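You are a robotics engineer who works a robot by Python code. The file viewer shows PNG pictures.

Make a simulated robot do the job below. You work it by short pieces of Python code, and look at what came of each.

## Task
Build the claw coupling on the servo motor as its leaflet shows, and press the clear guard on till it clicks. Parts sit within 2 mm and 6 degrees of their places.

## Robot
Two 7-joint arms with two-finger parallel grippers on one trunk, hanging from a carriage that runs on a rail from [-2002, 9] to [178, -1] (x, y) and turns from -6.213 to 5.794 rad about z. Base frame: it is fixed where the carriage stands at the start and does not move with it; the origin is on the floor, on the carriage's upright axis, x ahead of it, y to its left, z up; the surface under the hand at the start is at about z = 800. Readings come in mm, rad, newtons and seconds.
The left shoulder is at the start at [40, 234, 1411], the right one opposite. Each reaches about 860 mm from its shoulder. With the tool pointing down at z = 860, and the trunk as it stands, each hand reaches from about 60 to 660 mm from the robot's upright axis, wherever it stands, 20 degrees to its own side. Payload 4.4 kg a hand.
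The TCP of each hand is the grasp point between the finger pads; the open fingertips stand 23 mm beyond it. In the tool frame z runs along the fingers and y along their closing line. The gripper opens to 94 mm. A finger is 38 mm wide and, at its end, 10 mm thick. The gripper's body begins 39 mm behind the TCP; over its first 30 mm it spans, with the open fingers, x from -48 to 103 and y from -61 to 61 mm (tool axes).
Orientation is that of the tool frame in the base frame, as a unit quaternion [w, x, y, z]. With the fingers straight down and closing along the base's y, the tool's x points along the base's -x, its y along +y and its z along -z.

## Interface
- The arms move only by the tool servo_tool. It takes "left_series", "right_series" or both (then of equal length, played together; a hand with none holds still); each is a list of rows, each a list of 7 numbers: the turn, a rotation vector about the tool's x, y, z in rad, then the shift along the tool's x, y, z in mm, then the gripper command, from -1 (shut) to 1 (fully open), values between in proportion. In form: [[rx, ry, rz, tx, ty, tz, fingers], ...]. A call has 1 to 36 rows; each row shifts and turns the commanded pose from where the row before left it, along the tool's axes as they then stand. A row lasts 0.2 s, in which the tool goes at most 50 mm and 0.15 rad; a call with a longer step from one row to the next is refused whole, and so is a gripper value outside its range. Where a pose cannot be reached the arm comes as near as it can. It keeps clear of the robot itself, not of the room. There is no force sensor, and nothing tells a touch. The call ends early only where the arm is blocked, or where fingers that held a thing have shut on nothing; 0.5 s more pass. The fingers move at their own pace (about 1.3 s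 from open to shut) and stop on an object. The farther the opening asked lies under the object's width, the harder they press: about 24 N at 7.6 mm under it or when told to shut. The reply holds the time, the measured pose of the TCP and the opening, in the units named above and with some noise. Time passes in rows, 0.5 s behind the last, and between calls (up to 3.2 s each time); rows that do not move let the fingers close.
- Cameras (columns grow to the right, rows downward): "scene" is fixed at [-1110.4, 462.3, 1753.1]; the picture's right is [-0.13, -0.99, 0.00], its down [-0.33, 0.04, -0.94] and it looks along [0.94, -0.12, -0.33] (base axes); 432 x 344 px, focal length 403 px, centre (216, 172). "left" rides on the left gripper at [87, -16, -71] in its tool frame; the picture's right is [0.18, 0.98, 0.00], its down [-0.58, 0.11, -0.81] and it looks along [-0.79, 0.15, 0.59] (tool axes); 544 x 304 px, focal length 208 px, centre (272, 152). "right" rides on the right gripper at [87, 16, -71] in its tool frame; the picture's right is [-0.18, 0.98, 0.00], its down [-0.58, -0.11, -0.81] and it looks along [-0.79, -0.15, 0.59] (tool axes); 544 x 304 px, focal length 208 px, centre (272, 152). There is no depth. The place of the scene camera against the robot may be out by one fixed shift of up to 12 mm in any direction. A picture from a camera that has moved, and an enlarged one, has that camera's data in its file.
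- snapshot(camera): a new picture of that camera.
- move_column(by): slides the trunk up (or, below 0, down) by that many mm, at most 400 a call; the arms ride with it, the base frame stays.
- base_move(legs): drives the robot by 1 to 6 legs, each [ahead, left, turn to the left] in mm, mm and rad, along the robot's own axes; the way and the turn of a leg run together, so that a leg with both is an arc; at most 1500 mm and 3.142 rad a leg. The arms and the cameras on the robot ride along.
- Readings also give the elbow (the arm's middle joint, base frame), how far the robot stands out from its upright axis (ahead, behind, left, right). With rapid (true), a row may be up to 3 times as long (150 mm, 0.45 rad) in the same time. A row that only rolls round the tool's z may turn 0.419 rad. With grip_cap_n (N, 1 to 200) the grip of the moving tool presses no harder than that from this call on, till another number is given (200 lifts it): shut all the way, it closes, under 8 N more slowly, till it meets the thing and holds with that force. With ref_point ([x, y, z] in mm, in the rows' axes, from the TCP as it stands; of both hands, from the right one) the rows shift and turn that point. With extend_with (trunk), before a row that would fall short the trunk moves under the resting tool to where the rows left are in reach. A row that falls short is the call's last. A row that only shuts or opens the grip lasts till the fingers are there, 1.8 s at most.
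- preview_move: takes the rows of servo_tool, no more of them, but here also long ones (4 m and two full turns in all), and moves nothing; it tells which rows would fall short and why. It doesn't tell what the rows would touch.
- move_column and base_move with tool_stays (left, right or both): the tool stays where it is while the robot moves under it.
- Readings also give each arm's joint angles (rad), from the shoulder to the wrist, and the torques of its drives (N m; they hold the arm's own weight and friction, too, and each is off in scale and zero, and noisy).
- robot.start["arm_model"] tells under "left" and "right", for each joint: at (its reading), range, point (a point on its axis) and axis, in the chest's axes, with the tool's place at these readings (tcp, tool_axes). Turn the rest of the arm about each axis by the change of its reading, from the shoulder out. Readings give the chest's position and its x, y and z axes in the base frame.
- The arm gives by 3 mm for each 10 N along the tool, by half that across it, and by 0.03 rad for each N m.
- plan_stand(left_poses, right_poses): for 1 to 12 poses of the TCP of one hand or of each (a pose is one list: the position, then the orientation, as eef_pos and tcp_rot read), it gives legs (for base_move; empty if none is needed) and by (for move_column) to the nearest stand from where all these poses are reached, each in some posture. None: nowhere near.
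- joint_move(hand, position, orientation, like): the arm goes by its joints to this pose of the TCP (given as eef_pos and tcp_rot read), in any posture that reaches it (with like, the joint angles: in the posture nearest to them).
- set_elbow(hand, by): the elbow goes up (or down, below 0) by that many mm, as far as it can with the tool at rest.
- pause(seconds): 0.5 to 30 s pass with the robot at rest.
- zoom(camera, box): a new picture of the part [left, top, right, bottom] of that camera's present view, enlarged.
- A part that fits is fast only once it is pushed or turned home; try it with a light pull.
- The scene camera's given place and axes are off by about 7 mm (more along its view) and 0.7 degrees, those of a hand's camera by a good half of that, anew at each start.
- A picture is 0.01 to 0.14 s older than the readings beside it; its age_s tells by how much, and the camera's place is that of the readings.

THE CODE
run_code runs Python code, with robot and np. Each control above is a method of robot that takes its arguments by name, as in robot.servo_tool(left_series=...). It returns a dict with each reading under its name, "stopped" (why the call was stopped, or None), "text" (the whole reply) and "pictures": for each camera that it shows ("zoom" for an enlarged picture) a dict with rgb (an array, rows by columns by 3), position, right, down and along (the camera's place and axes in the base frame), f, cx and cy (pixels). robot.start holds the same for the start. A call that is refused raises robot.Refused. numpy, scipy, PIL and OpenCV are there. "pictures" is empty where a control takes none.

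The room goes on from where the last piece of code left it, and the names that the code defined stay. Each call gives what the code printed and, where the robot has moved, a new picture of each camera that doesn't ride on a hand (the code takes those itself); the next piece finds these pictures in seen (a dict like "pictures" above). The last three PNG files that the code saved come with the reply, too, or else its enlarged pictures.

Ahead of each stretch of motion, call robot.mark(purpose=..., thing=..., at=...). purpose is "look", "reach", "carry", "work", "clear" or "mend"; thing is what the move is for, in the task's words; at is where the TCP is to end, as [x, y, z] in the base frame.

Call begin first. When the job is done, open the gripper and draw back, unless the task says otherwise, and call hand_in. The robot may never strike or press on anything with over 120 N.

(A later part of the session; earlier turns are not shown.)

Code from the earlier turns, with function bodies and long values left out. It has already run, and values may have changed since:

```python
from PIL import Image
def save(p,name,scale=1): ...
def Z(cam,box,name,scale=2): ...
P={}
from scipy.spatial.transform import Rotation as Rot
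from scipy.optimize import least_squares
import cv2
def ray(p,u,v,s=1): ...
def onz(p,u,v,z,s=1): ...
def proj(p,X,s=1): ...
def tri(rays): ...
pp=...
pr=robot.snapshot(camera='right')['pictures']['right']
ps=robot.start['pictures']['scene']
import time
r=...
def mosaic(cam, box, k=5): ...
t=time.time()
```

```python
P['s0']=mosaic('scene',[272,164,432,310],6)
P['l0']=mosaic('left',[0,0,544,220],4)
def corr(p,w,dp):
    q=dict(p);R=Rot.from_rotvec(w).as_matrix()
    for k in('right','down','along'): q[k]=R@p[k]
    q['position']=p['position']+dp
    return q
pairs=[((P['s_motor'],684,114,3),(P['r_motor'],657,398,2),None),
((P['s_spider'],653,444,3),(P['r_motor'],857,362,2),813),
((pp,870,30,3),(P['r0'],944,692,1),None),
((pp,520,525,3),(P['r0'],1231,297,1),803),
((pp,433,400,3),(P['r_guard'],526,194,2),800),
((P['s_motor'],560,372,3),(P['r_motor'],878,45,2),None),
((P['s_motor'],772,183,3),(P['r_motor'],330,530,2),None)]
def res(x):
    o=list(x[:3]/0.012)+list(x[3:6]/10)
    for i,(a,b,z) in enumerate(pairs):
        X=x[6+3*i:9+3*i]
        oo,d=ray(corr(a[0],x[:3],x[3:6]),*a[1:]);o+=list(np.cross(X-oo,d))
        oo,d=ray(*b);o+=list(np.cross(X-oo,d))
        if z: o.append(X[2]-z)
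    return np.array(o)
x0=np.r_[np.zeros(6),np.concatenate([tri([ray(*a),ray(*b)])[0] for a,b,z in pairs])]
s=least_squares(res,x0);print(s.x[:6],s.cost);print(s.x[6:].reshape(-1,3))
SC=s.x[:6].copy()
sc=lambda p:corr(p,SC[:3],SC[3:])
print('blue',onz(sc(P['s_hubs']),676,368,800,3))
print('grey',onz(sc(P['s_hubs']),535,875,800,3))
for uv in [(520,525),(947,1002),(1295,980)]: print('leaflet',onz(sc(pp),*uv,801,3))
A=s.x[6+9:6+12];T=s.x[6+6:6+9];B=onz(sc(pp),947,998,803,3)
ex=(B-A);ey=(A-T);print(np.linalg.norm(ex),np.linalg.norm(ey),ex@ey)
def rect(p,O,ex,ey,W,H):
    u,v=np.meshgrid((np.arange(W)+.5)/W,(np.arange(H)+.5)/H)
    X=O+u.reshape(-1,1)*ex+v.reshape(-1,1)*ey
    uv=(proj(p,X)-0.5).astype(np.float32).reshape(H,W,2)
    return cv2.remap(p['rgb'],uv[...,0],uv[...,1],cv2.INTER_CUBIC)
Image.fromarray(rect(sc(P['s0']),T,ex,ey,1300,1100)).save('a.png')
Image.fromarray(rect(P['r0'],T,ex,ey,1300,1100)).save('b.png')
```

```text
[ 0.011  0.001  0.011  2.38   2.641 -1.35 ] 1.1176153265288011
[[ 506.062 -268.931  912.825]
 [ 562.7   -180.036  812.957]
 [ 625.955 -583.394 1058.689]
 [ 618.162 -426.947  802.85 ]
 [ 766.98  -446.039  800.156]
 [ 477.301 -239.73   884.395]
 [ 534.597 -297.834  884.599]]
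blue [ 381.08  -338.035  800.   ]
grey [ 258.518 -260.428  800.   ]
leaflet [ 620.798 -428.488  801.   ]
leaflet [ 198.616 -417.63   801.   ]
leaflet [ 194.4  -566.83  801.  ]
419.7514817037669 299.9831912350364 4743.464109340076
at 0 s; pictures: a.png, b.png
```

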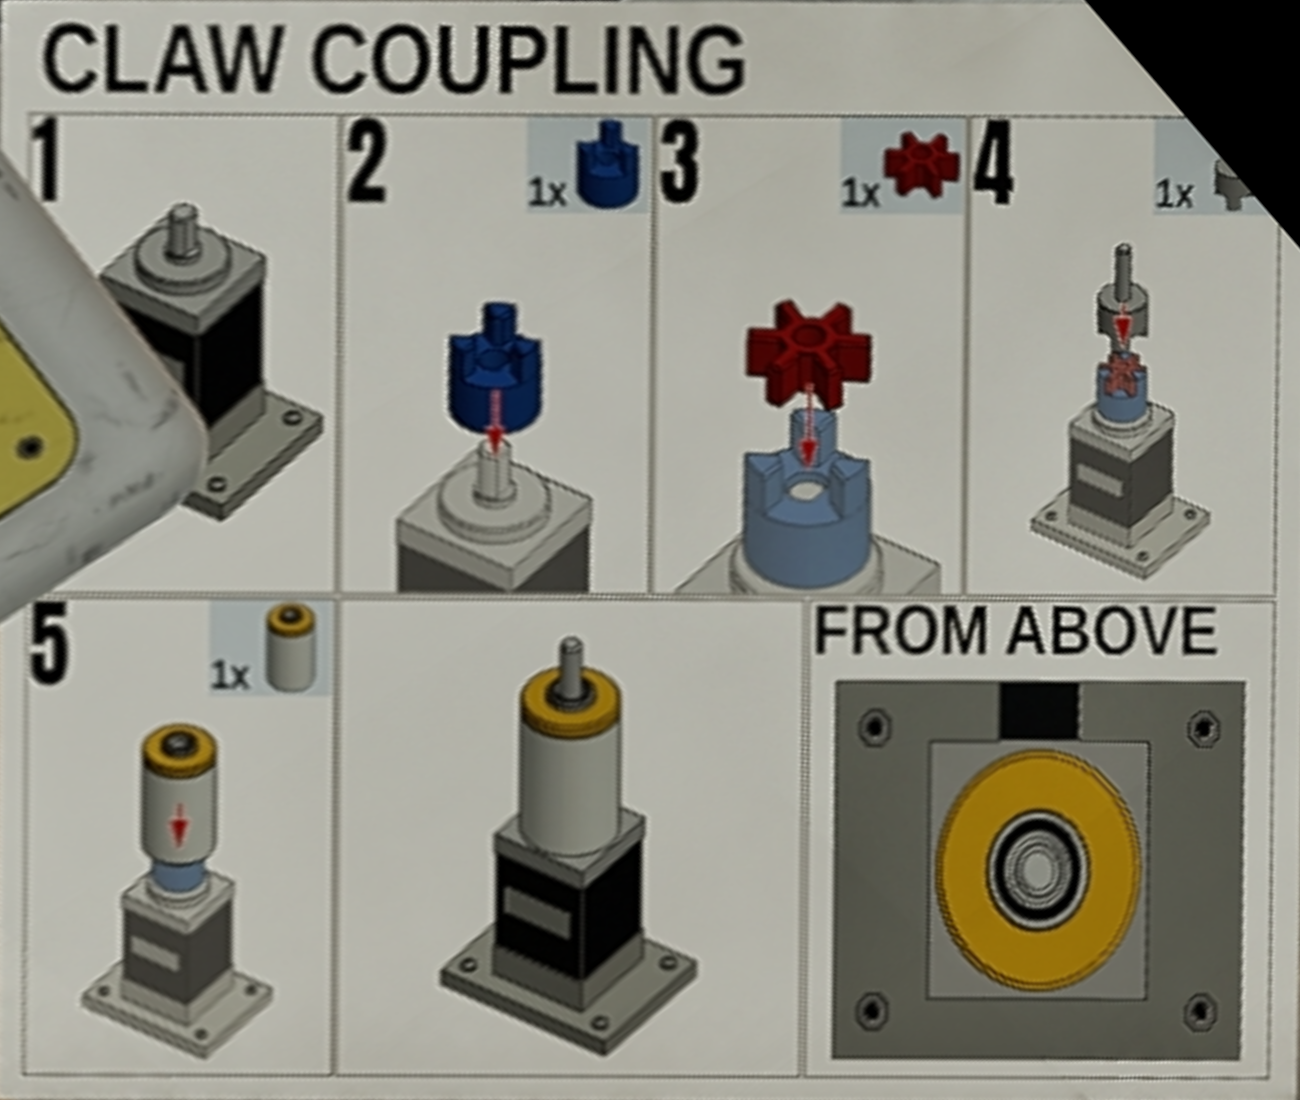

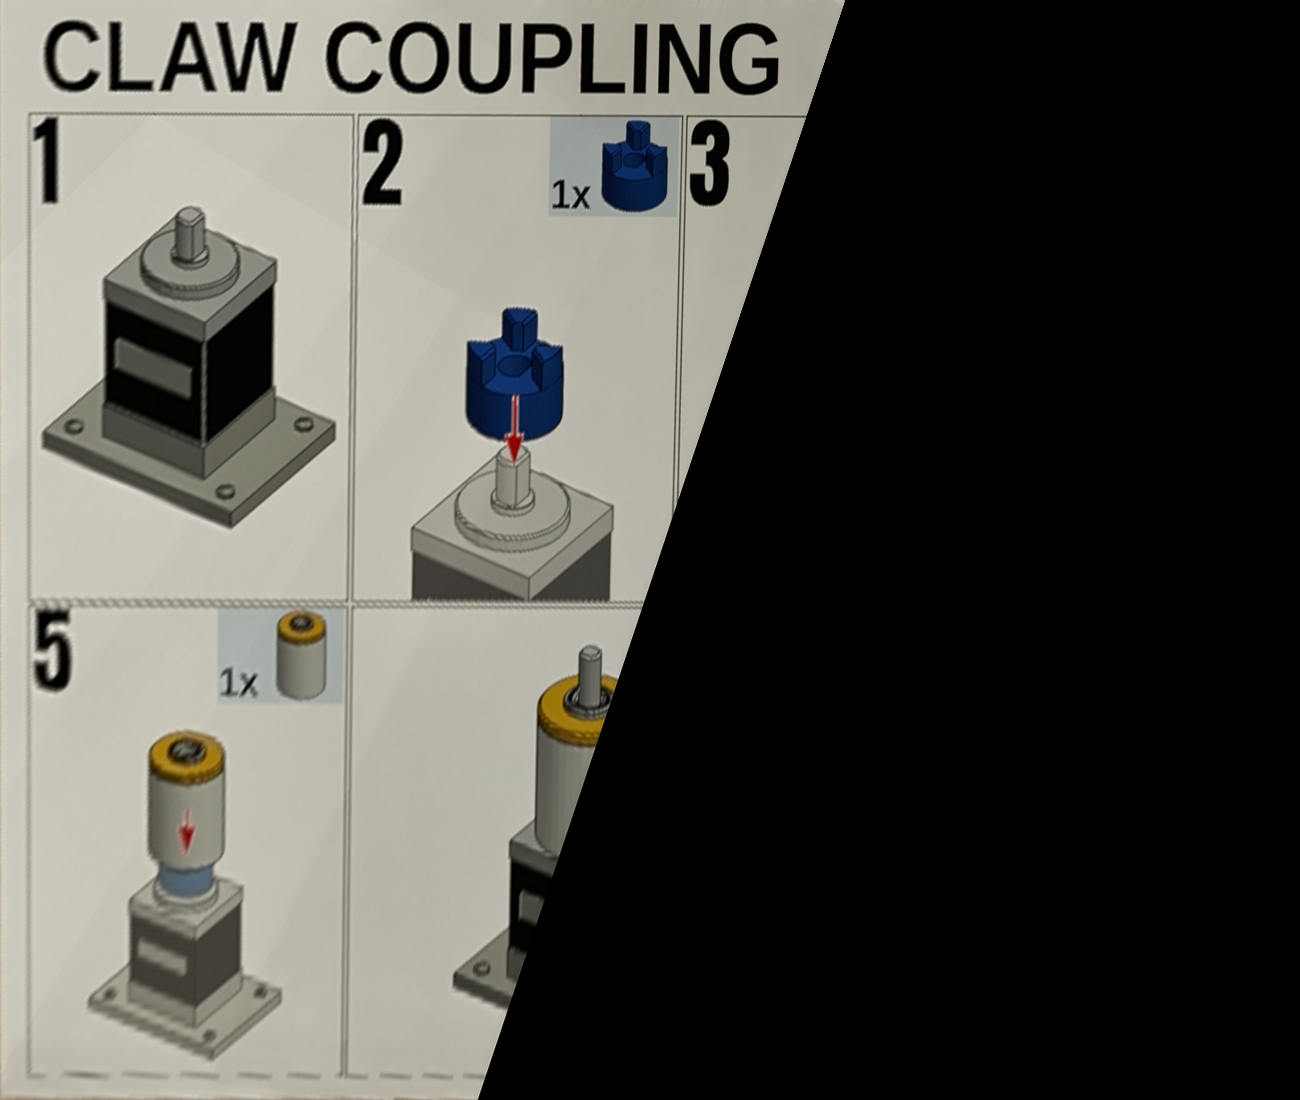

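```python
def q2R(q): return Rot.from_quat([q[1],q[2],q[3],q[0]]).as_matrix()
R0=np.diag([-1.,1,-1])
def Ry(deg): return Rot.from_euler('z',deg,degrees=True).as_matrix()@R0
def g_of(mm): return float(np.clip(mm/47-1,-1,1))
S={'p':np.array(robot.start['right_eef_pos'],float),'R':q2R(robot.start['right_tcp_rot']),'g':1.0,'r':robot.start}
LOG=[]
def ang(R):
    E=R@R0.T
    yaw=np.degrees(np.arctan2(E[1,0]-E[0,1],E[0,0]+E[1,1]))
    return np.array([np.degrees(R[0,2]),np.degrees(R[1,2]),yaw])
def rows_from(poses):
    rows=[];p=S['p'];R=S['R']
    for (p2,R2,g) in poses:
        rows.append([*map(float,Rot.from_matrix(R.T@R2).as_rotvec()),*map(float,R.T@(p2-p)),float(g)])
        p,R=p2,R2
    return rows
def path(pts,R=None,g=None,step=35,rstep=0.11,n=None,rwin=(0,1),gwin=(0,0.7),rad=30):
    # smooth path through corner points, with rounded corners and eased ends
    R=S['R'] if R is None else R; g=S['g'] if g is None else g
    Q=[S['p']]+[np.array(a,float) for a in pts]
    D=[Q[0]]
    for i in range(1,len(Q)-1):
        a,b,c=Q[i-1],Q[i],Q[i+1]
        la,lc=np.linalg.norm(a-b),np.linalg.norm(c-b)
        a2=b+(a-b)/la*min(rad,la/2);c2=b+(c-b)/lc*min(rad,lc/2)
        for t in np.linspace(0,1,12): D.append((1-t)**2*a2+2*t*(1-t)*b+t*t*c2)
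    D.append(Q[-1]);D=np.array(D)
    L=np.r_[0,np.cumsum(np.linalg.norm(np.diff(D,axis=0),axis=1))]
    w=Rot.from_matrix(S['R'].T@R).as_rotvec()
    if n is None: n=int(max(2,np.ceil(1.35*L[-1]/step),np.ceil(1.35*np.linalg.norm(w)/rstep/(rwin[1]-rwin[0]))))
    tt=(np.arange(n)+.5)/n; v=np.minimum(1,np.minimum(tt,1-tt)/0.25); s=np.cumsum(v)/v.sum()
    out=[]
    for si in s:
        p=np.array([np.interp(si*L[-1],L,D[:,k]) for k in range(3)])
        a=np.clip((si-rwin[0])/(rwin[1]-rwin[0]),0,1);b=np.clip((si-gwin[0])/(gwin[1]-gwin[0]),0,1)
        out.append((p,S['R']@Rot.from_rotvec(w*a).as_matrix(),S['g']+(g-S['g'])*b))
    return out
def report(r):
    pm=np.array(r['right_eef_pos']);Rm=q2R(r['right_tcp_rot'])
    print('t',r['time'],'stopped',r['stopped'],'| cmd',S['p'],ang(S['R']),'| meas',pm,ang(Rm),'| d',pm-S['p'],'open',r['right_opening'])
    print('   elbow',r['right_elbow'],'q',r['right_joint angles'],'tau',r['right_joint torques'],'chest',r['chest position'])
def run(poses,**kw):
    r=robot.servo_tool(right_series=rows_from(poses),**kw)
    S['p'],S['R'],S['g']=poses[-1];S['r']=r;LOG.append((S['p'].copy(),S['R'].copy(),{k:v for k,v in r.items() if k!='pictures'}))
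    report(r)
    if r['stopped']: print(r['text'])
    return r
def prev(poses):
    print(robot.preview_move(right_series=rows_from(poses))['text'])
ps_=path([[378,-355,1070],[372,-342,950]],R=Ry(0),rad=60)
prev(ps_)
robot.mark(purpose='reach',thing='blue hub of the claw coupling',at=[372,-342,950])
r=run(ps_)
print(r['text'],r['pictures'].keys())
def look(name,box=(0,0,544,220),k=4):
    p=mosaic('right',list(box),k); r=S['r']
    p['tp']=np.array(r['right_eef_pos'],float);p['tR']=q2R(r['right_tcp_rot']);p['cp']=S['p'].copy();p['cR']=S['R'].copy();p['open']=r['right_opening']
    P[name]=p;save(p,name+'.png');return p
P['r0'].update(tp=np.array(robot.start['right_eef_pos'],float),tR=q2R(robot.start['right_tcp_rot']));P['r0'].update(cp=P['r0']['tp'],cR=P['r0']['tR'])
p=look('r1')
```

```text
every row is in reach
t 2.6 stopped None | cmd [ 372. -342.  950.] [-0. -0.  0.] | meas [ 370.7 -341.8  950.2] [0.    0.    0.115] | d [-1.3  0.2  0.2] open 93.8
   elbow [105.4, -521.1, 1179.0] q [0.169, 0.925, -0.661, 1.904, 0.819, -1.433, 0.665] tau [8.63, 10.51, 6.95, 4.78, -0.18, -0.07, -0.02] chest [-0.6, -0.1, 1410.4]
time: 2.6
left_eef_pos: [516.3, -16.6, 1162.1]
left_tcp_rot: [0.001, 0.0, 1.0, -0.001]
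left_opening: 93.9
left_joint angles: [0.939, 0.082, -0.932, 1.543, 0.845, -2.011, 1.079]
left_joint torques: [13.79, -6.09, 6.41, 5.67, -0.01, -0.09, -0.11]
left_elbow: [355.3, 238.8, 1204.2]
right_eef_pos: [370.7, -341.8, 950.2]
right_tcp_rot: [0.0, -0.001, 1.0, 0.0]
right_opening: 93.8
right_joint angles: [0.169, 0.925, -0.661, 1.904, 0.819, -1.433, 0.665]
right_joint torques: [8.63, 10.51, 6.95, 4.78, -0.18, -0.07, -0.02]
right_elbow: [105.4, -521.1, 1179.0]
right joints allow a turn about the tool's z of: [3.491, -3.84]
trunk travel left (down, up): [-548.0, 222.0]
robot x, y, heading: [1.2, -0.1, 0.002]
stands out: [570.0, 94.0, 313.0, 606.0]
chest position: [-0.6, -0.1, 1410.4]
chest axes: [[1.0, 0.0, 0.0], [0.0, 1.0, 0.0], [0.0, 0.0, 1.0]] dict_keys([])
at 3 s; pictures: scene
```

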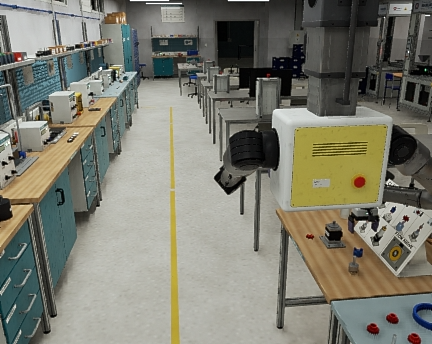

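View /workdir/runs/start0/r1.png

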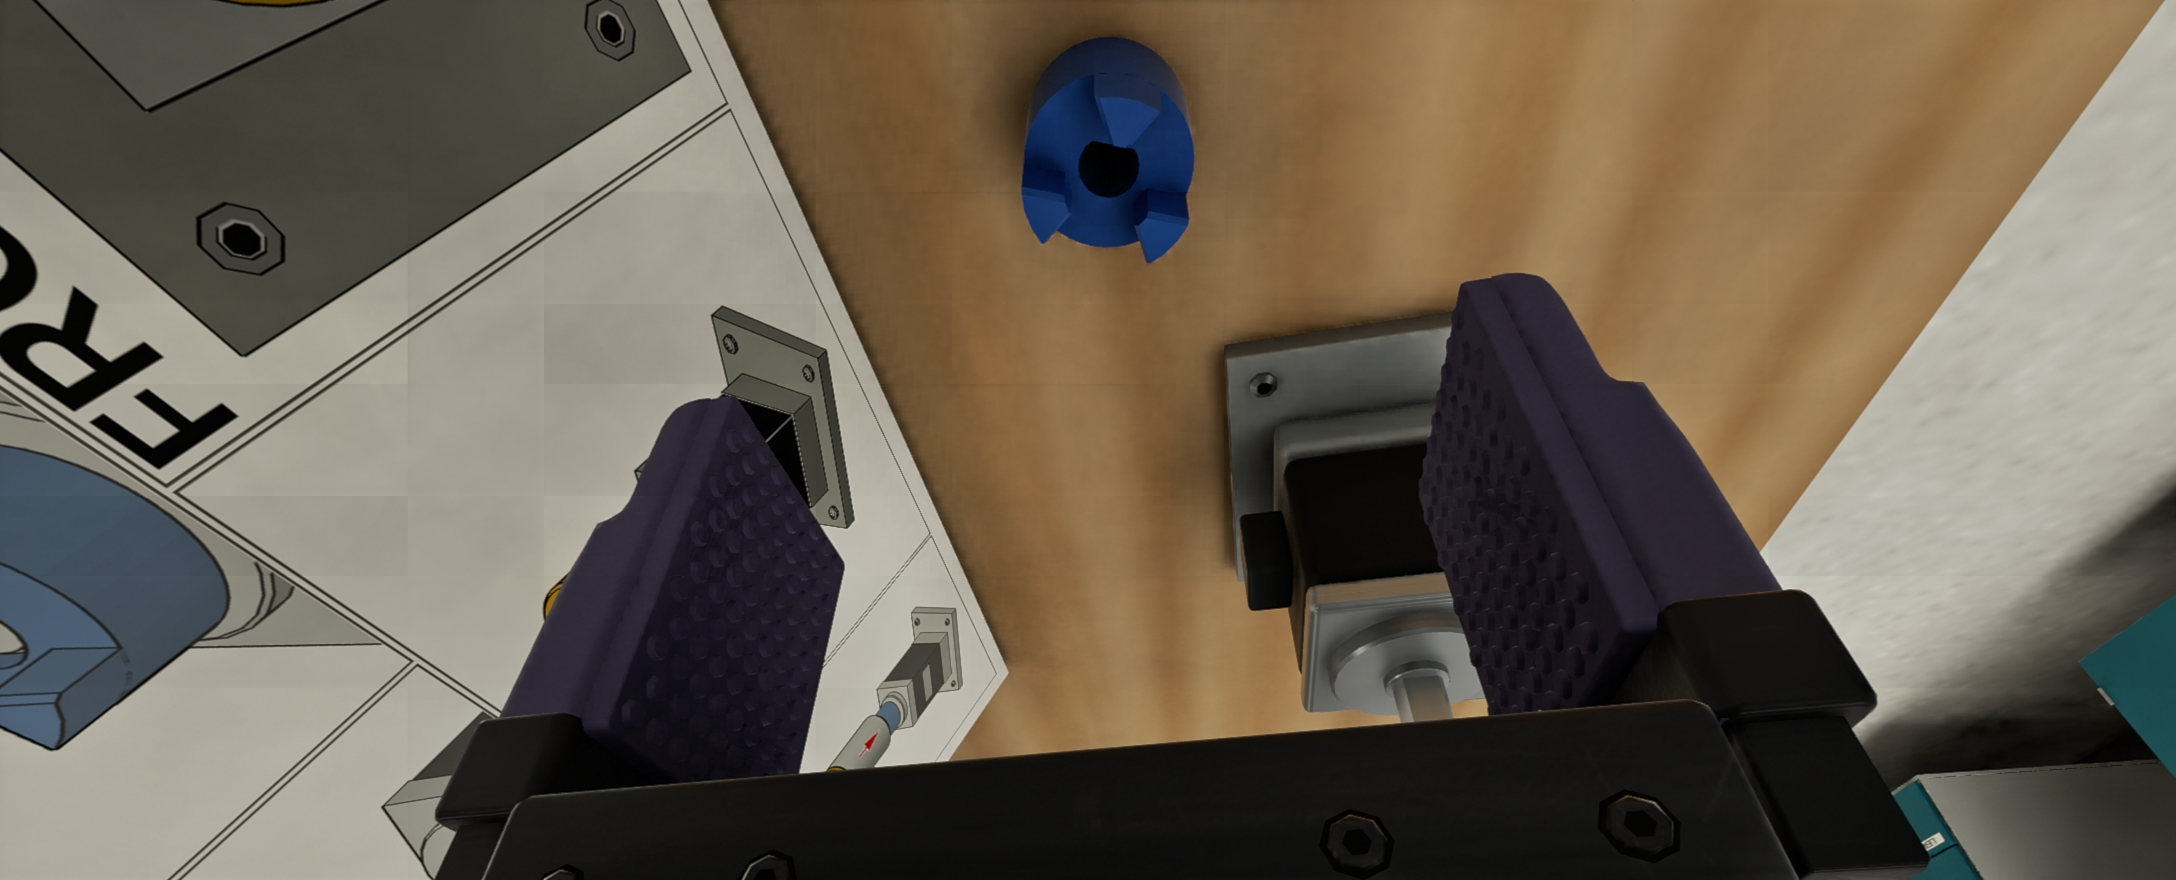

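```python
def ZZ(name,box,cam='right',scale=2,fn=None,gamma=1.0):
    p=robot.zoom(camera=cam,box=list(box))['pictures']['zoom'];r=S['r']
    p['tp']=np.array(r['right_eef_pos'],float);p['tR']=q2R(r['right_tcp_rot']);p['cp']=S['p'].copy();p['cR']=S['R'].copy();p['open']=r['right_opening']
    P[name]=p
    q=dict(p);q['rgb']=(255*(p['rgb']/255.)**gamma)
    save(q,fn or name+'.png',scale);return p
p=ZZ('r1_hub',[225,6,332,70],scale=3,gamma=0.7)
print({k:v for k,v in p.items() if k!='rgb'})
p=ZZ('r1_mot',[300,140,385,185],scale=3)
for n in ['r0','r1']:
    p=P[n];print(p['tR'].T@(p['position']-p['tp']),p['tR'].T@p['along'],p['tR'].T@p['right'])
p=ZZ('s1',[340,200,400,250],cam='scene',scale=2)
```

```text
{'position': array([ 282.7, -326.8, 1022.1]), 'right': array([0.182, 0.983, 0.001]), 'down': array([ 0.58 , -0.108,  0.807]), 'along': array([ 0.794, -0.147, -0.59 ]), 'f': 985.9, 'cx': 241.1, 'cy': 693.5, 'age_s': 0.043, 'tp': array([ 370.7, -341.8,  950.2]), 'tR': array([[-1.   , -0.002,  0.   ],
       [-0.002,  1.   ,  0.   ],
       [-0.   ,  0.   , -1.   ]]), 'cp': array([ 372., -342.,  950.]), 'cR': array([[-1., -0., -0.],
       [-0.,  1., -0.],
       [ 0., -0., -1.]]), 'open': 93.8}
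[ 88.368  16.231 -72.732] [-0.792 -0.15   0.592] [-0.186  0.983 -0.   ]
[ 87.97   15.176 -71.9  ] [-0.793 -0.149  0.59 ] [-0.184  0.983 -0.001]
at 3 s; pictures: r1_hub.png, r1_mot.png, s1.png
```

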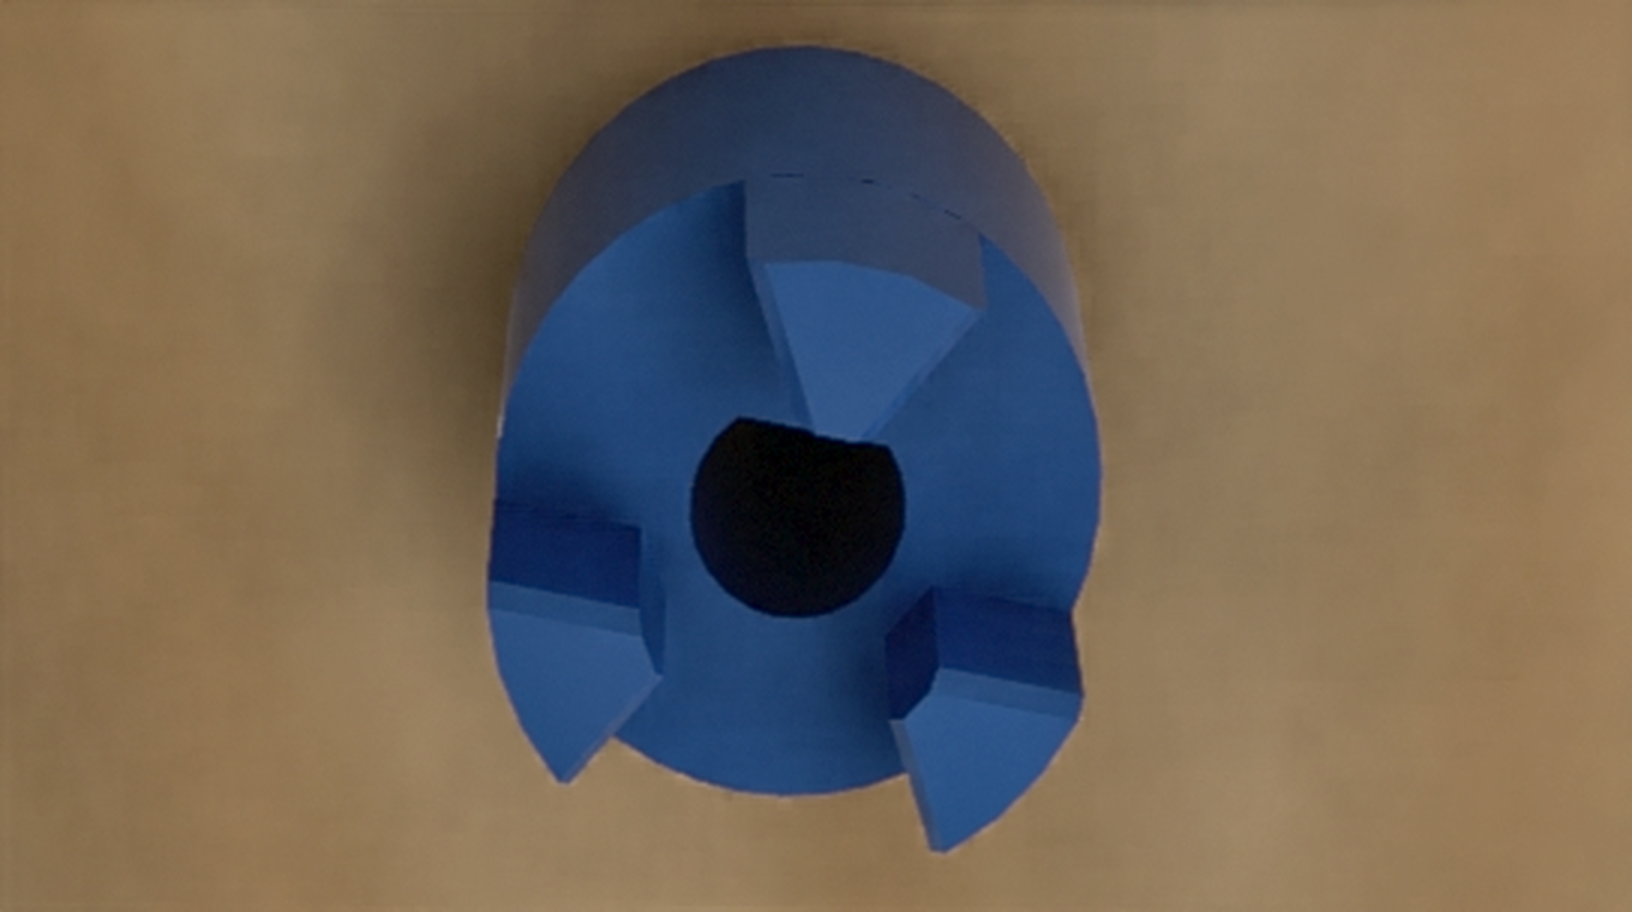

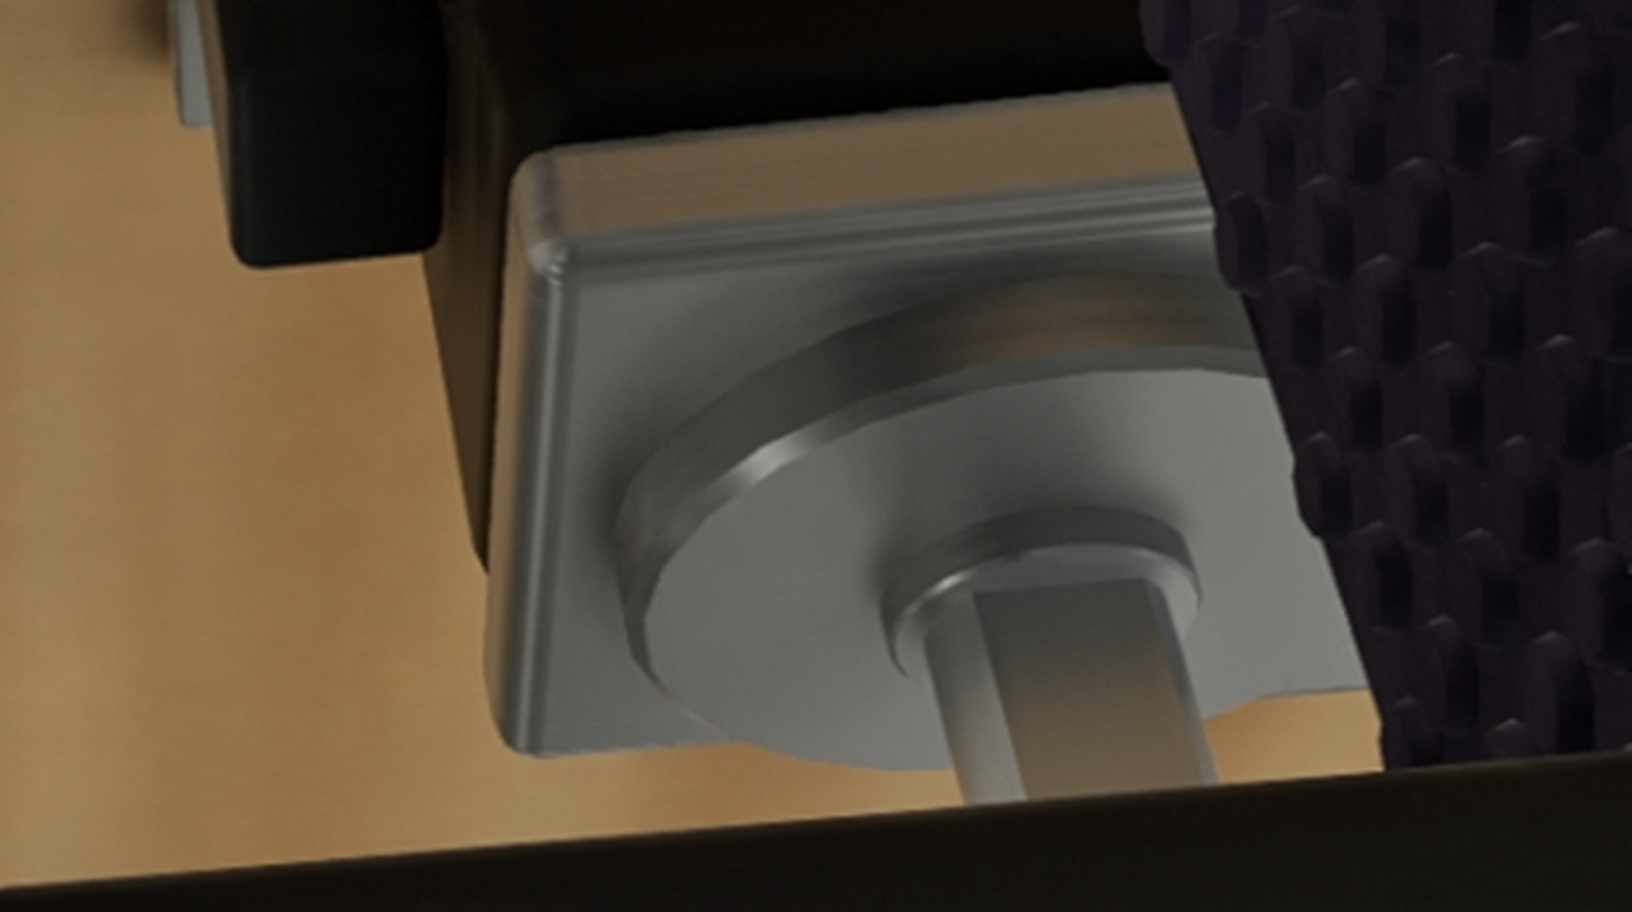

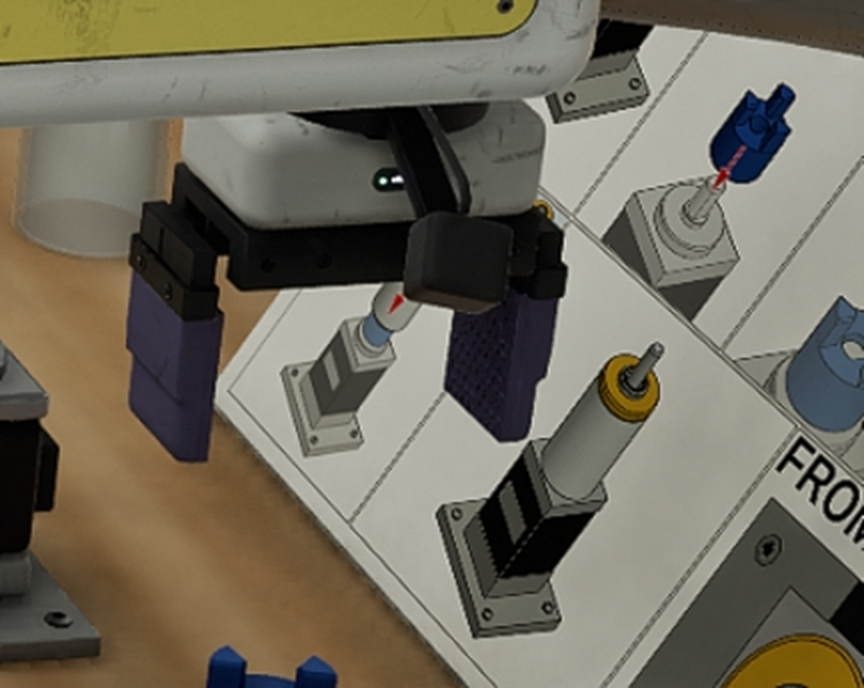

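```python
p=P['r1']
for X in [(19,47,23),(-19,47,23),(19,-47,23),(-19,-47,23),(19,57,23),(19,-57,23)]:
    print(X,proj(p,p['tp']+p['tR']@np.array(X)))
print('leaf corner',tri([ray(P['r0'],1231,297),ray(P['r1'],1008,672)]))
print('leaf junction',tri([ray(P['r0'],1219,109),ray(P['r1'],931,536)]))
print('flat bottom right',tri([ray(P['r_motor'],659,296,2),ray(P['r1_mot'],1143,578,3)]))
print('flat bottom left',tri([ray(P['r_motor'],589,309,2),ray(P['r1_mot'],974,594,3)]))
print('flange corner',tri([ray(P['r_motor'],435,135,2),ray(P['r1_mot'],555,265,3)]))
h=P['r1_hub']
def circ(pts):
    pts=np.array(pts)[:,:2];A=np.c_[2*pts,np.ones(len(pts))];c=np.linalg.lstsq(A,(pts**2).sum(1),rcond=None)[0]
    r=np.sqrt(c[2]+c[0]**2+c[1]**2);return c[:2],r,np.std(np.linalg.norm(pts-c[:2],axis=1))
print(circ([onz(h,*uv,800,3) for uv in [(800,45),(700,65),(600,134),(900,64),(1000,133),(1050,210),(545,215)]]))
for z in(820,822,824):
    print(z,circ([onz(h,*uv,z,3) for uv in [(790,175),(744,181),(980,233),(1101,470),(1074,605),(905,773),(790,795),(615,738),(497,500),(600,248)]]),circ([onz(h,*uv,z,3) for uv in [(739,418),(691,510),(797,617),(905,510),(888,447)]]))
    a,b=onz(h,739,418,z,3),onz(h,888,447,z,3);print(a,b,np.degrees(np.arctan2(*(b-a)[1::-1]))-90)
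    a,b=onz(h,497,500,z,3),onz(h,1072,612,z,3);print(a,b,np.degrees(np.arctan2(*(b-a)[1::-1]))-90)
a,b=onz(P['r1_mot'],974,594,893,3),onz(P['r1_mot'],1143,578,893,3);print(a,b,np.degrees(np.arctan2(*(b-a)[1::-1]))-90)
a,b=onz(P['r_motor'],631,362,912,2),onz(P['r_motor'],704,350,912,2);print(a,b,np.degrees(np.arctan2(*(b-a)[1::-1]))-90)
a,b=onz(P['r_motor'],440,137,885,2),onz(P['r_motor'],862,59,885,2);print(a,b,np.degrees(np.arctan2(*(b-a)[1::-1]))-90)
```

```text
(19, 47, 23) [[1432.204  294.222]]
(-19, 47, 23) [[1398.748  498.15 ]]
(19, -47, 23) [[752.723 401.897]]
(-19, -47, 23) [[858.82  565.231]]
(19, 57, 23) [[1515.175  281.074]]
(19, -57, 23) [[689.634 411.894]]
leaf corner (array([ 614.067, -427.502,  809.016]), [0.2746887582565229, 0.27468875825651834])
leaf junction (array([ 505.36 , -428.505,  814.539]), [0.075457931897509, 0.07545793189758306])
flat bottom right (array([ 499.108, -265.692,  898.428]), [0.08014552921020594, 0.08014552921018976])
flat bottom left (array([ 499.008, -275.222,  898.594]), [0.22792456090854019, 0.2279245609085343])
flange corner (array([ 476.157, -298.497,  887.718]), [0.3782382754272604, 0.3782382754272914])
(array([ 379.579, -339.425]), np.float64(19.874857446632564), np.float64(0.009013526351765418))
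820 (array([ 379.892, -339.714]), np.float64(20.291077267029987), np.float64(0.10218008322367178)) (array([ 379.961, -339.651]), np.float64(7.177724767735476), np.float64(0.003679522600300817))
[ 373.355 -342.472  820.   ] [ 376.954 -333.138  820.   ] -21.081920740952896
[ 375.565 -359.32   820.   ] [ 390.157 -322.184  820.   ] -21.451120721849676
822 (array([ 378.931, -339.586]), np.float64(20.090274919011527), np.float64(0.10116889981722178)) (array([ 378.999, -339.524]), np.float64(7.106693349934484), np.float64(0.0036431097096581862))
[ 372.458 -342.317  822.   ] [ 376.021 -333.075  822.   ] -21.081920740953038
[ 374.646 -358.998  822.   ] [ 389.094 -322.23   822.   ] -21.451120721849662
824 (array([ 377.969, -339.458]), np.float64(19.88947257099135), np.float64(0.10015771641077462)) (array([ 378.036, -339.397]), np.float64(7.035661932146594), np.float64(0.003606696818999617))
[ 371.561 -342.162  824.   ] [ 375.088 -333.012  824.   ] -21.081920740952896
[ 373.727 -358.676  824.   ] [ 388.03  -322.275  824.   ] -21.45112072184959
[ 508.585 -273.141  893.   ] [ 508.532 -263.103  893.   ] 0.3035668699987468
[ 500.627 -273.755  912.   ] [ 500.773 -264.247  912.   ] -0.882205593732678
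[ 477.922 -296.147  885.   ] [ 478.428 -241.563  885.   ] -0.5320136100799147
at 3 s; pictures: none, as the robot has not moved
```

```python
p=ZZ('r1_fR',[335,62,445,128],scale=2,gamma=0.6)
p=ZZ('r1_fL',[135,92,235,150],scale=2,gamma=0.6)
# leaflet plane from the two views
A1=np.array([614.067,-427.502,809.016]);
ex_=np.array([-400,3.5,0.]);ey_=np.array([-1.3,152,-255.]);T1=A1-ey_
ia=rect(P['r0'],T1,ex_,ey_,1200,900);ib=rect(P['r1'],T1,ex_,ey_,1200,900)
Image.fromarray(np.hstack([ia[:,:800],ib[:,:800]])).save('a.png')
```

```text
at 3 s; pictures: r1_fR.png, r1_fL.png, a.png
```

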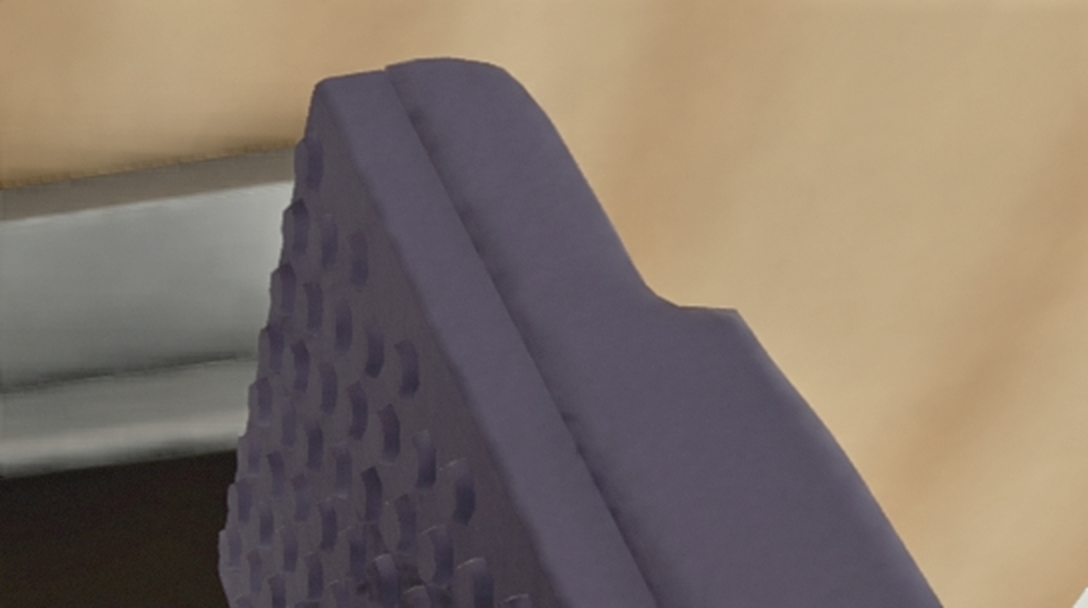

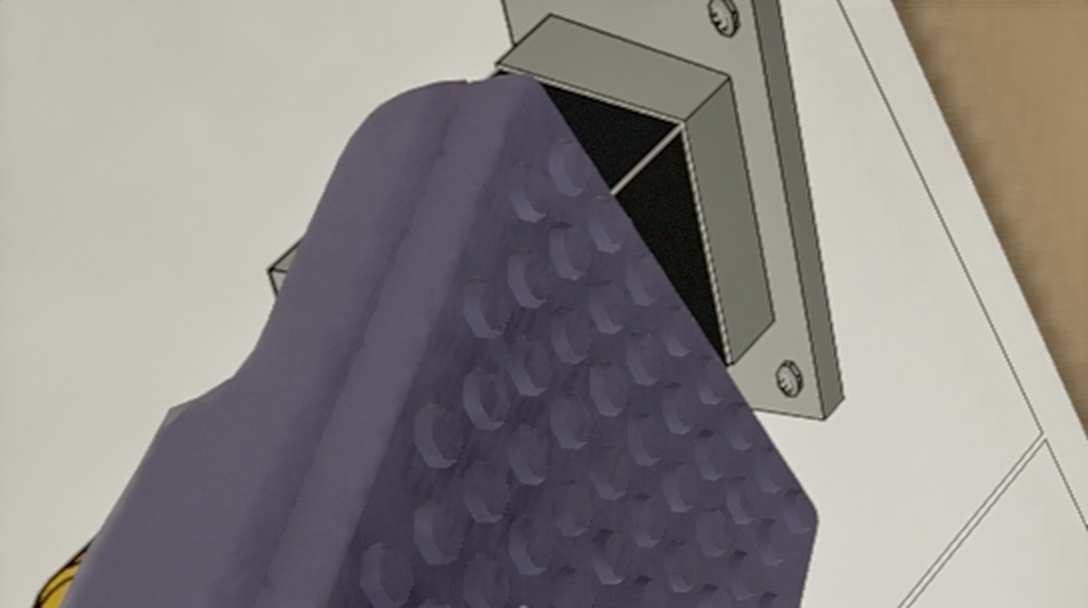

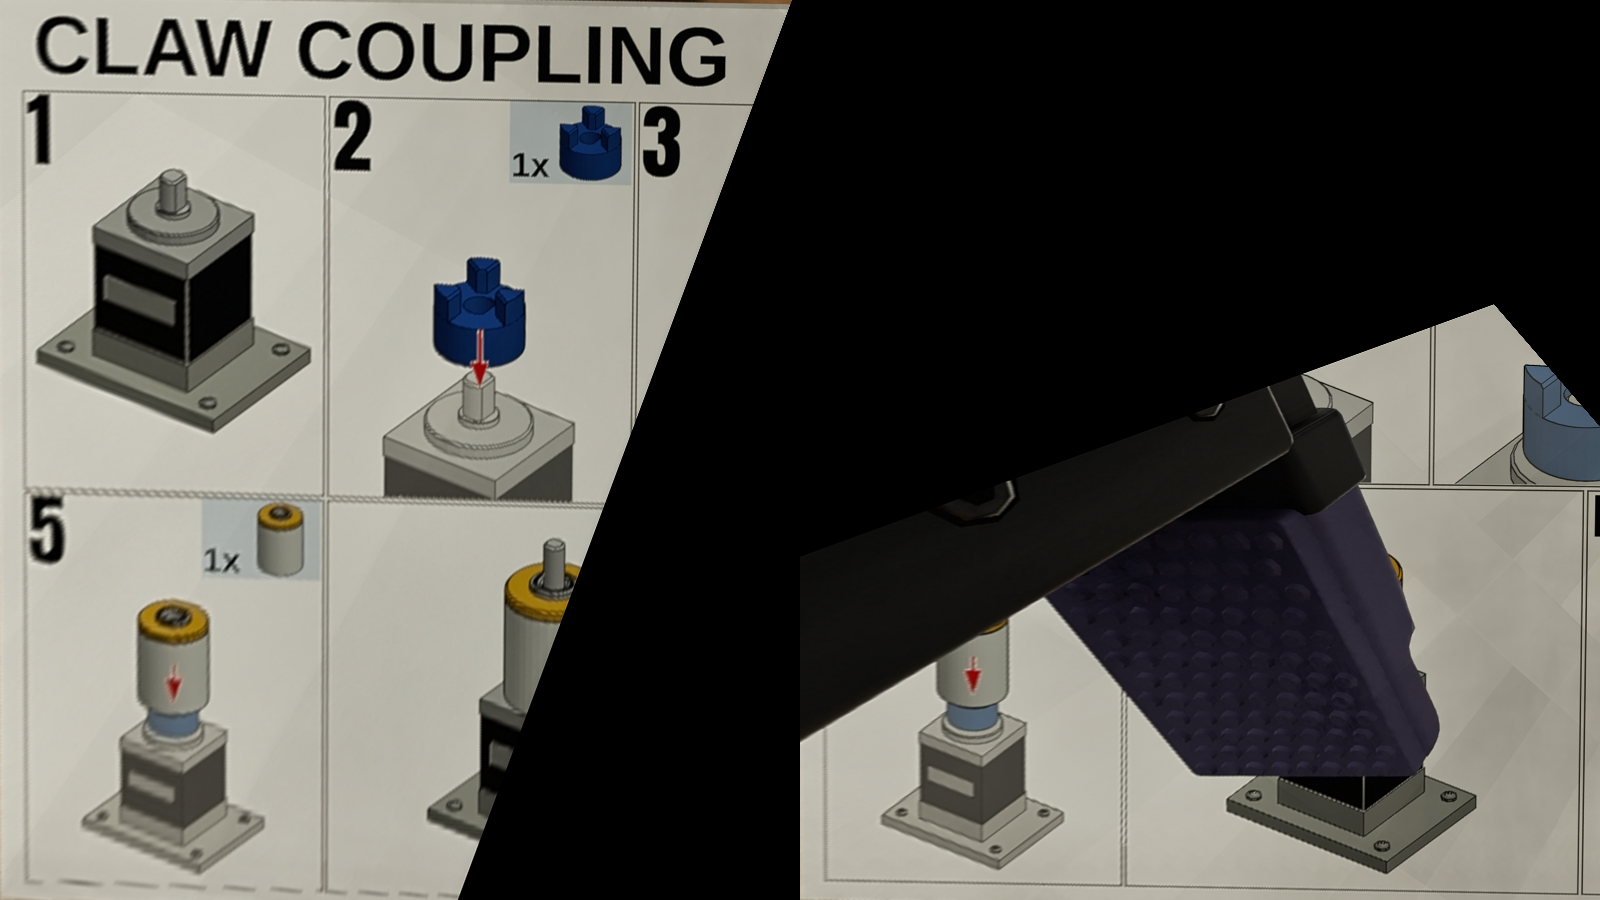

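```python
def tooldir(p,u,v,s=1):
    o,d=ray(p,u,v,s);return p['tR'].T@d
for nm,a,b,w in [('near',(318,82),(537,78),48),('notch',(386,68),(470,82),52),('step',(737,311),(170,409),61),('far',(226,570),(817,515),48)]:
    da=tooldir(P['r1_fR'],*a,2);db=tooldir(P['r1_fL'],*b,2)
    X,e=tri([(np.array([0,-w,0.]),da),(np.array([0,w,0.]),db)])
    print(nm,X,e, X+np.array([88,15.7,-72.3]))
from scipy.ndimage import map_coordinates,gaussian_filter1d
def edge_along(p,uv,nrm,half=6,sig=1.0,ch=None,sign=0):
    # subpixel edge along normals; uv in picture coords (pixel centres at +0.5)
    img=p['rgb'].astype(np.float32)
    t=np.arange(-half-3,half+3.01,0.25);out=[];st=[]
    for (u,v),n in zip(uv,nrm):
        tg=np.array([-n[1],n[0]]);pr=0
        for o in(-1.5,-.75,0,.75,1.5):
            xs=u+n[0]*t+tg[0]*o-.5;ys=v+n[1]*t+tg[1]*o-.5
            pr=pr+np.stack([map_coordinates(img[...,c],[ys,xs],order=1,mode='nearest') for c in range(3)],1)/5
        d=gaussian_filter1d(pr,sig*4,axis=0,order=1)*4
        m=np.linalg.norm(d,axis=1) if ch is None else (np.abs(d@ch) if sign==0 else sign*(d@ch))
        m2=m.copy();m2[np.abs(t)>half]=-1e9
        i=int(np.argmax(m2));den=m[i-1]-2*m[i]+m[i+1]
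        dt=0 if abs(den)<1e-9 else np.clip(.5*(m[i-1]-m[i+1])/den,-1,1)
        tt=t[i]+dt*.25
        out.append([u+n[0]*tt,v+n[1]*tt]);st.append(m[i] if abs(t[i])<half-.2 else 0)
    return np.array(out),np.array(st)
def line_edge(p,a,b,n=30,half=6,**k):
    a=np.array(a,float);b=np.array(b,float);d=(b-a)/np.linalg.norm(b-a);nr=np.array([-d[1],d[0]])
    uv=a+np.linspace(0.03,.97,n)[:,None]*(b-a)
    e,s=edge_along(p,uv,[nr]*n,half,**k);return e,(e-a)@nr
print(line_edge(P['r1'],(709,0),(1008,672))[1])
print(line_edge(P['r1'],(2164,0),(1760,550))[1])
print(line_edge(P['r0'],(1933,0),(1693,443))[1])
print(line_edge(P['r0'],(524,0),(735,375))[1])
```

```text
near [-65.722 -13.898  91.755] [0.09427858826713206, 0.0942785882671276] [22.278  1.802 19.455]
notch [-66.033 -14.19   92.616] [0.1856047803820399, 0.18560478038204473] [21.967  1.51  20.316]
step [-65.703 -14.26   70.278] [0.22793781868886712, 0.22793781868888052] [22.297  1.44  -2.022]
far [-102.136  -14.088   90.881] [0.24016649991555988, 0.24016649991557784] [-14.136   1.612  18.581]
[ 1.573  1.482  1.438  1.377  1.258  1.094  1.041  1.138  0.973  0.879  0.816  0.78   0.717  0.624  0.564  0.516  0.518  0.393  0.285  0.182  0.074
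  0.01  -0.091 -0.194 -0.132 -0.177 -0.31  -0.488 -0.463 -0.492]
[-0.844 -0.865 -0.882 -0.957 -0.895 -0.946 -0.97  -0.958 -0.957 -0.987 -1.018 -1.052 -1.046 -1.029 -1.012 -1.115 -1.129 -1.143 -1.09  -1.102 -1.166
 -1.212 -1.249 -1.201 -1.197 -1.247 -1.25  -1.223 -1.263 -1.302]
[-0.327 -0.337 -0.277 -0.224 -0.299 -0.244 -0.097 -0.007  0.043 -0.038 -0.06   0.064  0.013  0.111  0.113  0.146  0.038  0.112  0.192  0.331  0.253
  0.493  0.444  0.252  0.363  0.175  0.258  0.434  0.358  0.322]
[ 0.479  0.106 -0.416 -0.613 -1.107 -1.396 -1.799 -2.138 -2.491 -2.951 -3.239 -3.629 -3.929 -4.232 -4.633 -5.003 -5.329 -5.701 -6.177 -6.25  -6.25
 -6.25  -4.535 -5.055 -5.43  -5.974 -6.25  -5.75   2.464  1.314]
at 3 s; pictures: none, as the robot has not moved
```

```python
AM=robot.start['arm_model']['right']
def fk(q,r):
    p=np.array(AM['tcp'],float);R=np.array(AM['tool_axes'],float).T
    for i in range(6,-1,-1):
        a=np.array(AM['axis'][i]);a=a/np.linalg.norm(a);c=np.array(AM['point'][i])
        M=Rot.from_rotvec(a*(q[i]-AM['at'][i])).as_matrix();p=c+M@(p-c);R=M@R
    C=np.array(r['chest axes']).T
    return np.array(r['chest position'])+C@p,C@R
for i in range(3):
    r=robot.pause(seconds=0.5);p=robot.snapshot(camera='right')['pictures']['right']
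    f=fk(r['right_joint angles'],r)
    print(r['time'],r['right_eef_pos'],r['right_tcp_rot'],p['position'],np.round(p['along'],4).tolist(),np.round(p['right'],4).tolist(),f[0],ang(f[1]),r['right_joint torques'])
```

```text
3.2 [370.5, -342.0, 950.5] [0.0, -0.001, 1.0, -0.001] [ 282.6 -326.9 1022.4] [0.7935, -0.1472, -0.5905] [0.1826, 0.9832, 0.0004] [ 369.698 -342.709  949.966] [-0.004 -0.034  0.027] [9.12, 10.68, 6.98, 4.51, -0.16, -0.1, -0.04]
3.7 [370.6, -342.0, 950.5] [0.0, -0.001, 1.0, -0.001] [ 282.6 -327.  1022.4] [0.7935, -0.1473, -0.5906] [0.1826, 0.9832, 0.0002] [ 369.698 -342.709  949.966] [-0.004 -0.034  0.027] [9.2, 10.43, 6.99, 4.59, -0.15, -0.06, -0.04]
4.2 [370.6, -342.1, 950.5] [0.0, -0.001, 1.0, -0.001] [ 282.7 -327.  1022.4] [0.7935, -0.1473, -0.5905] [0.1827, 0.9831, 0.0002] [ 369.698 -342.709  949.966] [-0.004 -0.034  0.027] [9.07, 10.11, 6.78, 4.46, -0.17, -0.07, -0.03]
at 4 s; pictures: scene
```

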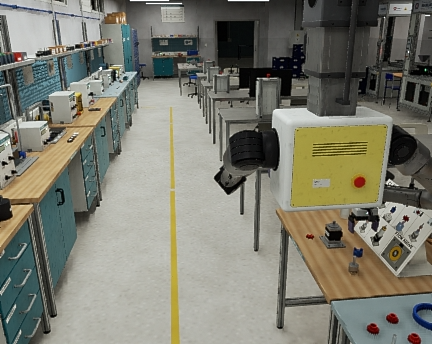

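```python
p=look('r1b')
p=ZZ('r1b_hub',[225,6,332,70],scale=1,fn='x.png')
robot.mark(purpose='reach',thing='blue hub of the claw coupling',at=[382,-340.6,838])
r=run(path([[383,-340.6,890],[383,-340.6,838]],R=Ry(-21),g=g_of(62),step=22,rwin=(0,0.65),gwin=(0,0.5)))
def settle(t=0.6):
    r=robot.pause(seconds=t);S['r']=r;report(r);return r
settle()
p=look('r2')
save(p,'a.png',0.7)
p=ZZ('s2',[325,220,395,280],cam='scene',scale=2,fn='b.png')
```

```text
t 5.9 stopped None | cmd [ 383.  -340.6  838. ] [  0.   0. -21.] | meas [ 383.2 -340.5  837.7] [  0.      0.    -21.204] | d [ 0.2  0.1 -0.3] open 62.6
   elbow [106.7, -467.1, 1119.7] q [0.14, 0.712, -0.653, 1.546, 0.677, -1.265, 0.855] tau [8.84, 8.22, 5.57, 4.48, -0.25, 0.03, -0.02] chest [-0.6, -0.1, 1410.4]
t 6.5 stopped None | cmd [ 383.  -340.6  838. ] [  0.   0. -21.] | meas [ 383.2 -340.5  837.6] [  0.113  -0.021 -21.204] | d [ 0.2  0.1 -0.4] open 62.6
   elbow [106.7, -467.1, 1119.7] q [0.14, 0.712, -0.653, 1.546, 0.677, -1.264, 0.855] tau [9.22, 8.96, 5.72, 4.94, -0.19, -0.06, -0.02] chest [-0.6, -0.1, 1410.4]
at 7 s; pictures: scene, x.png, a.png, b.png
```

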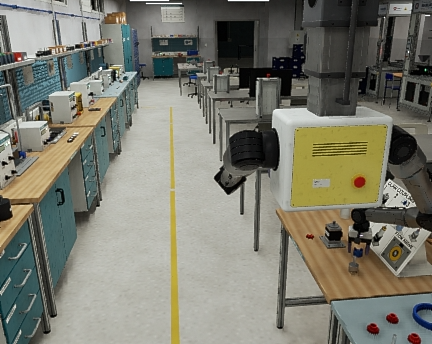

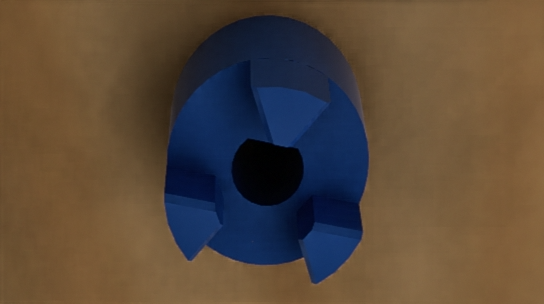

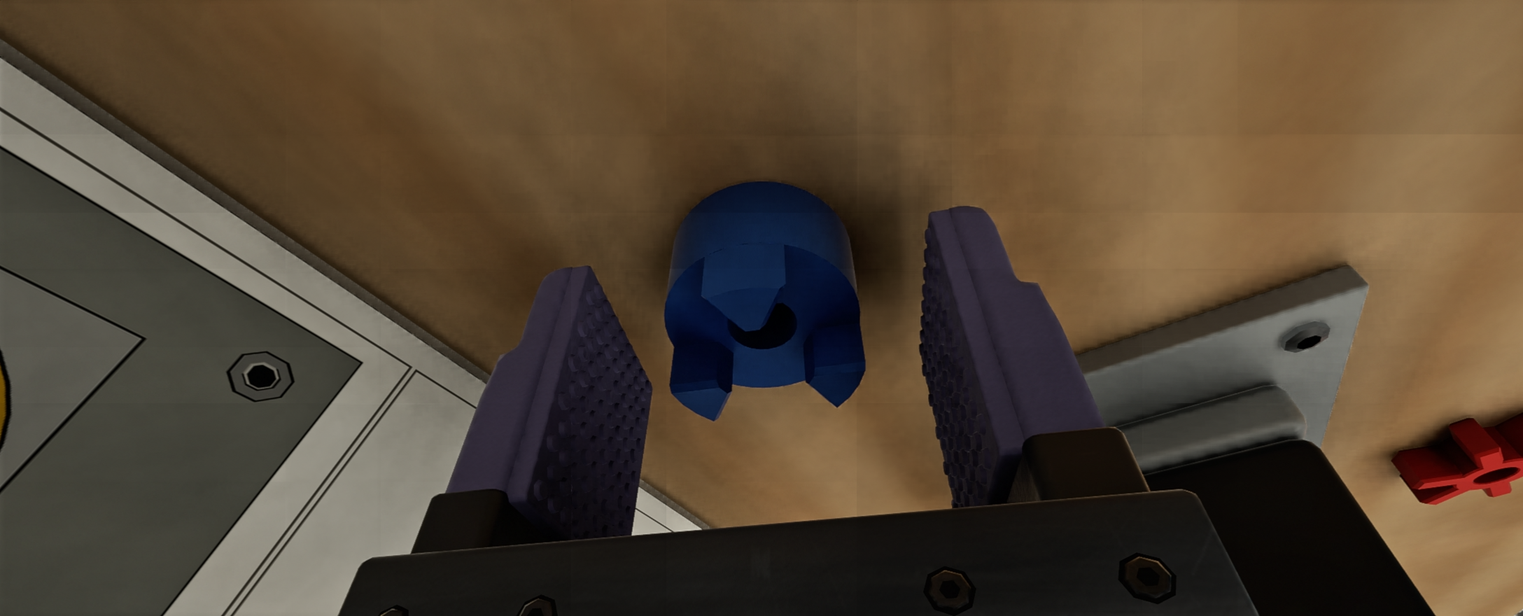

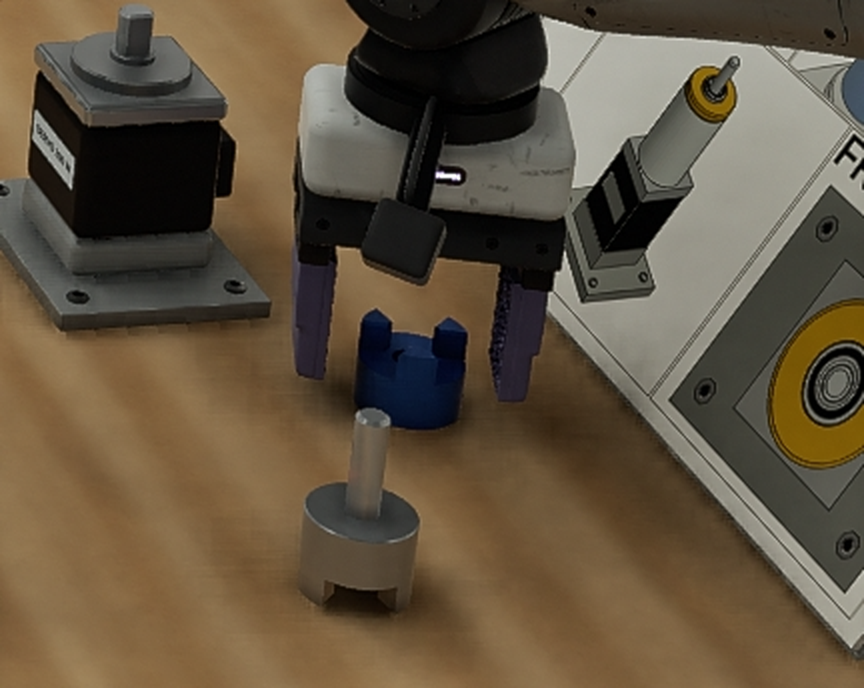

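```python
p=ZZ('r2_hub',[190,60,356,153],scale=3,gamma=0.6)
p=ZZ('r2_fR',[300,68,410,134],scale=2,gamma=0.6)
p=ZZ('r2_fL',[155,90,255,148],scale=2,gamma=0.6)
print(p['tR'].T@(p['position']-p['tp']),p['tR'].T@p['along'],p['tR'].T@p['right'])
```

```text
[ 86.971  16.107 -72.765] [-0.793 -0.149  0.591] [-0.185  0.983 -0.   ]
at 7 s; pictures: r2_hub.png, r2_fR.png, r2_fL.png
```

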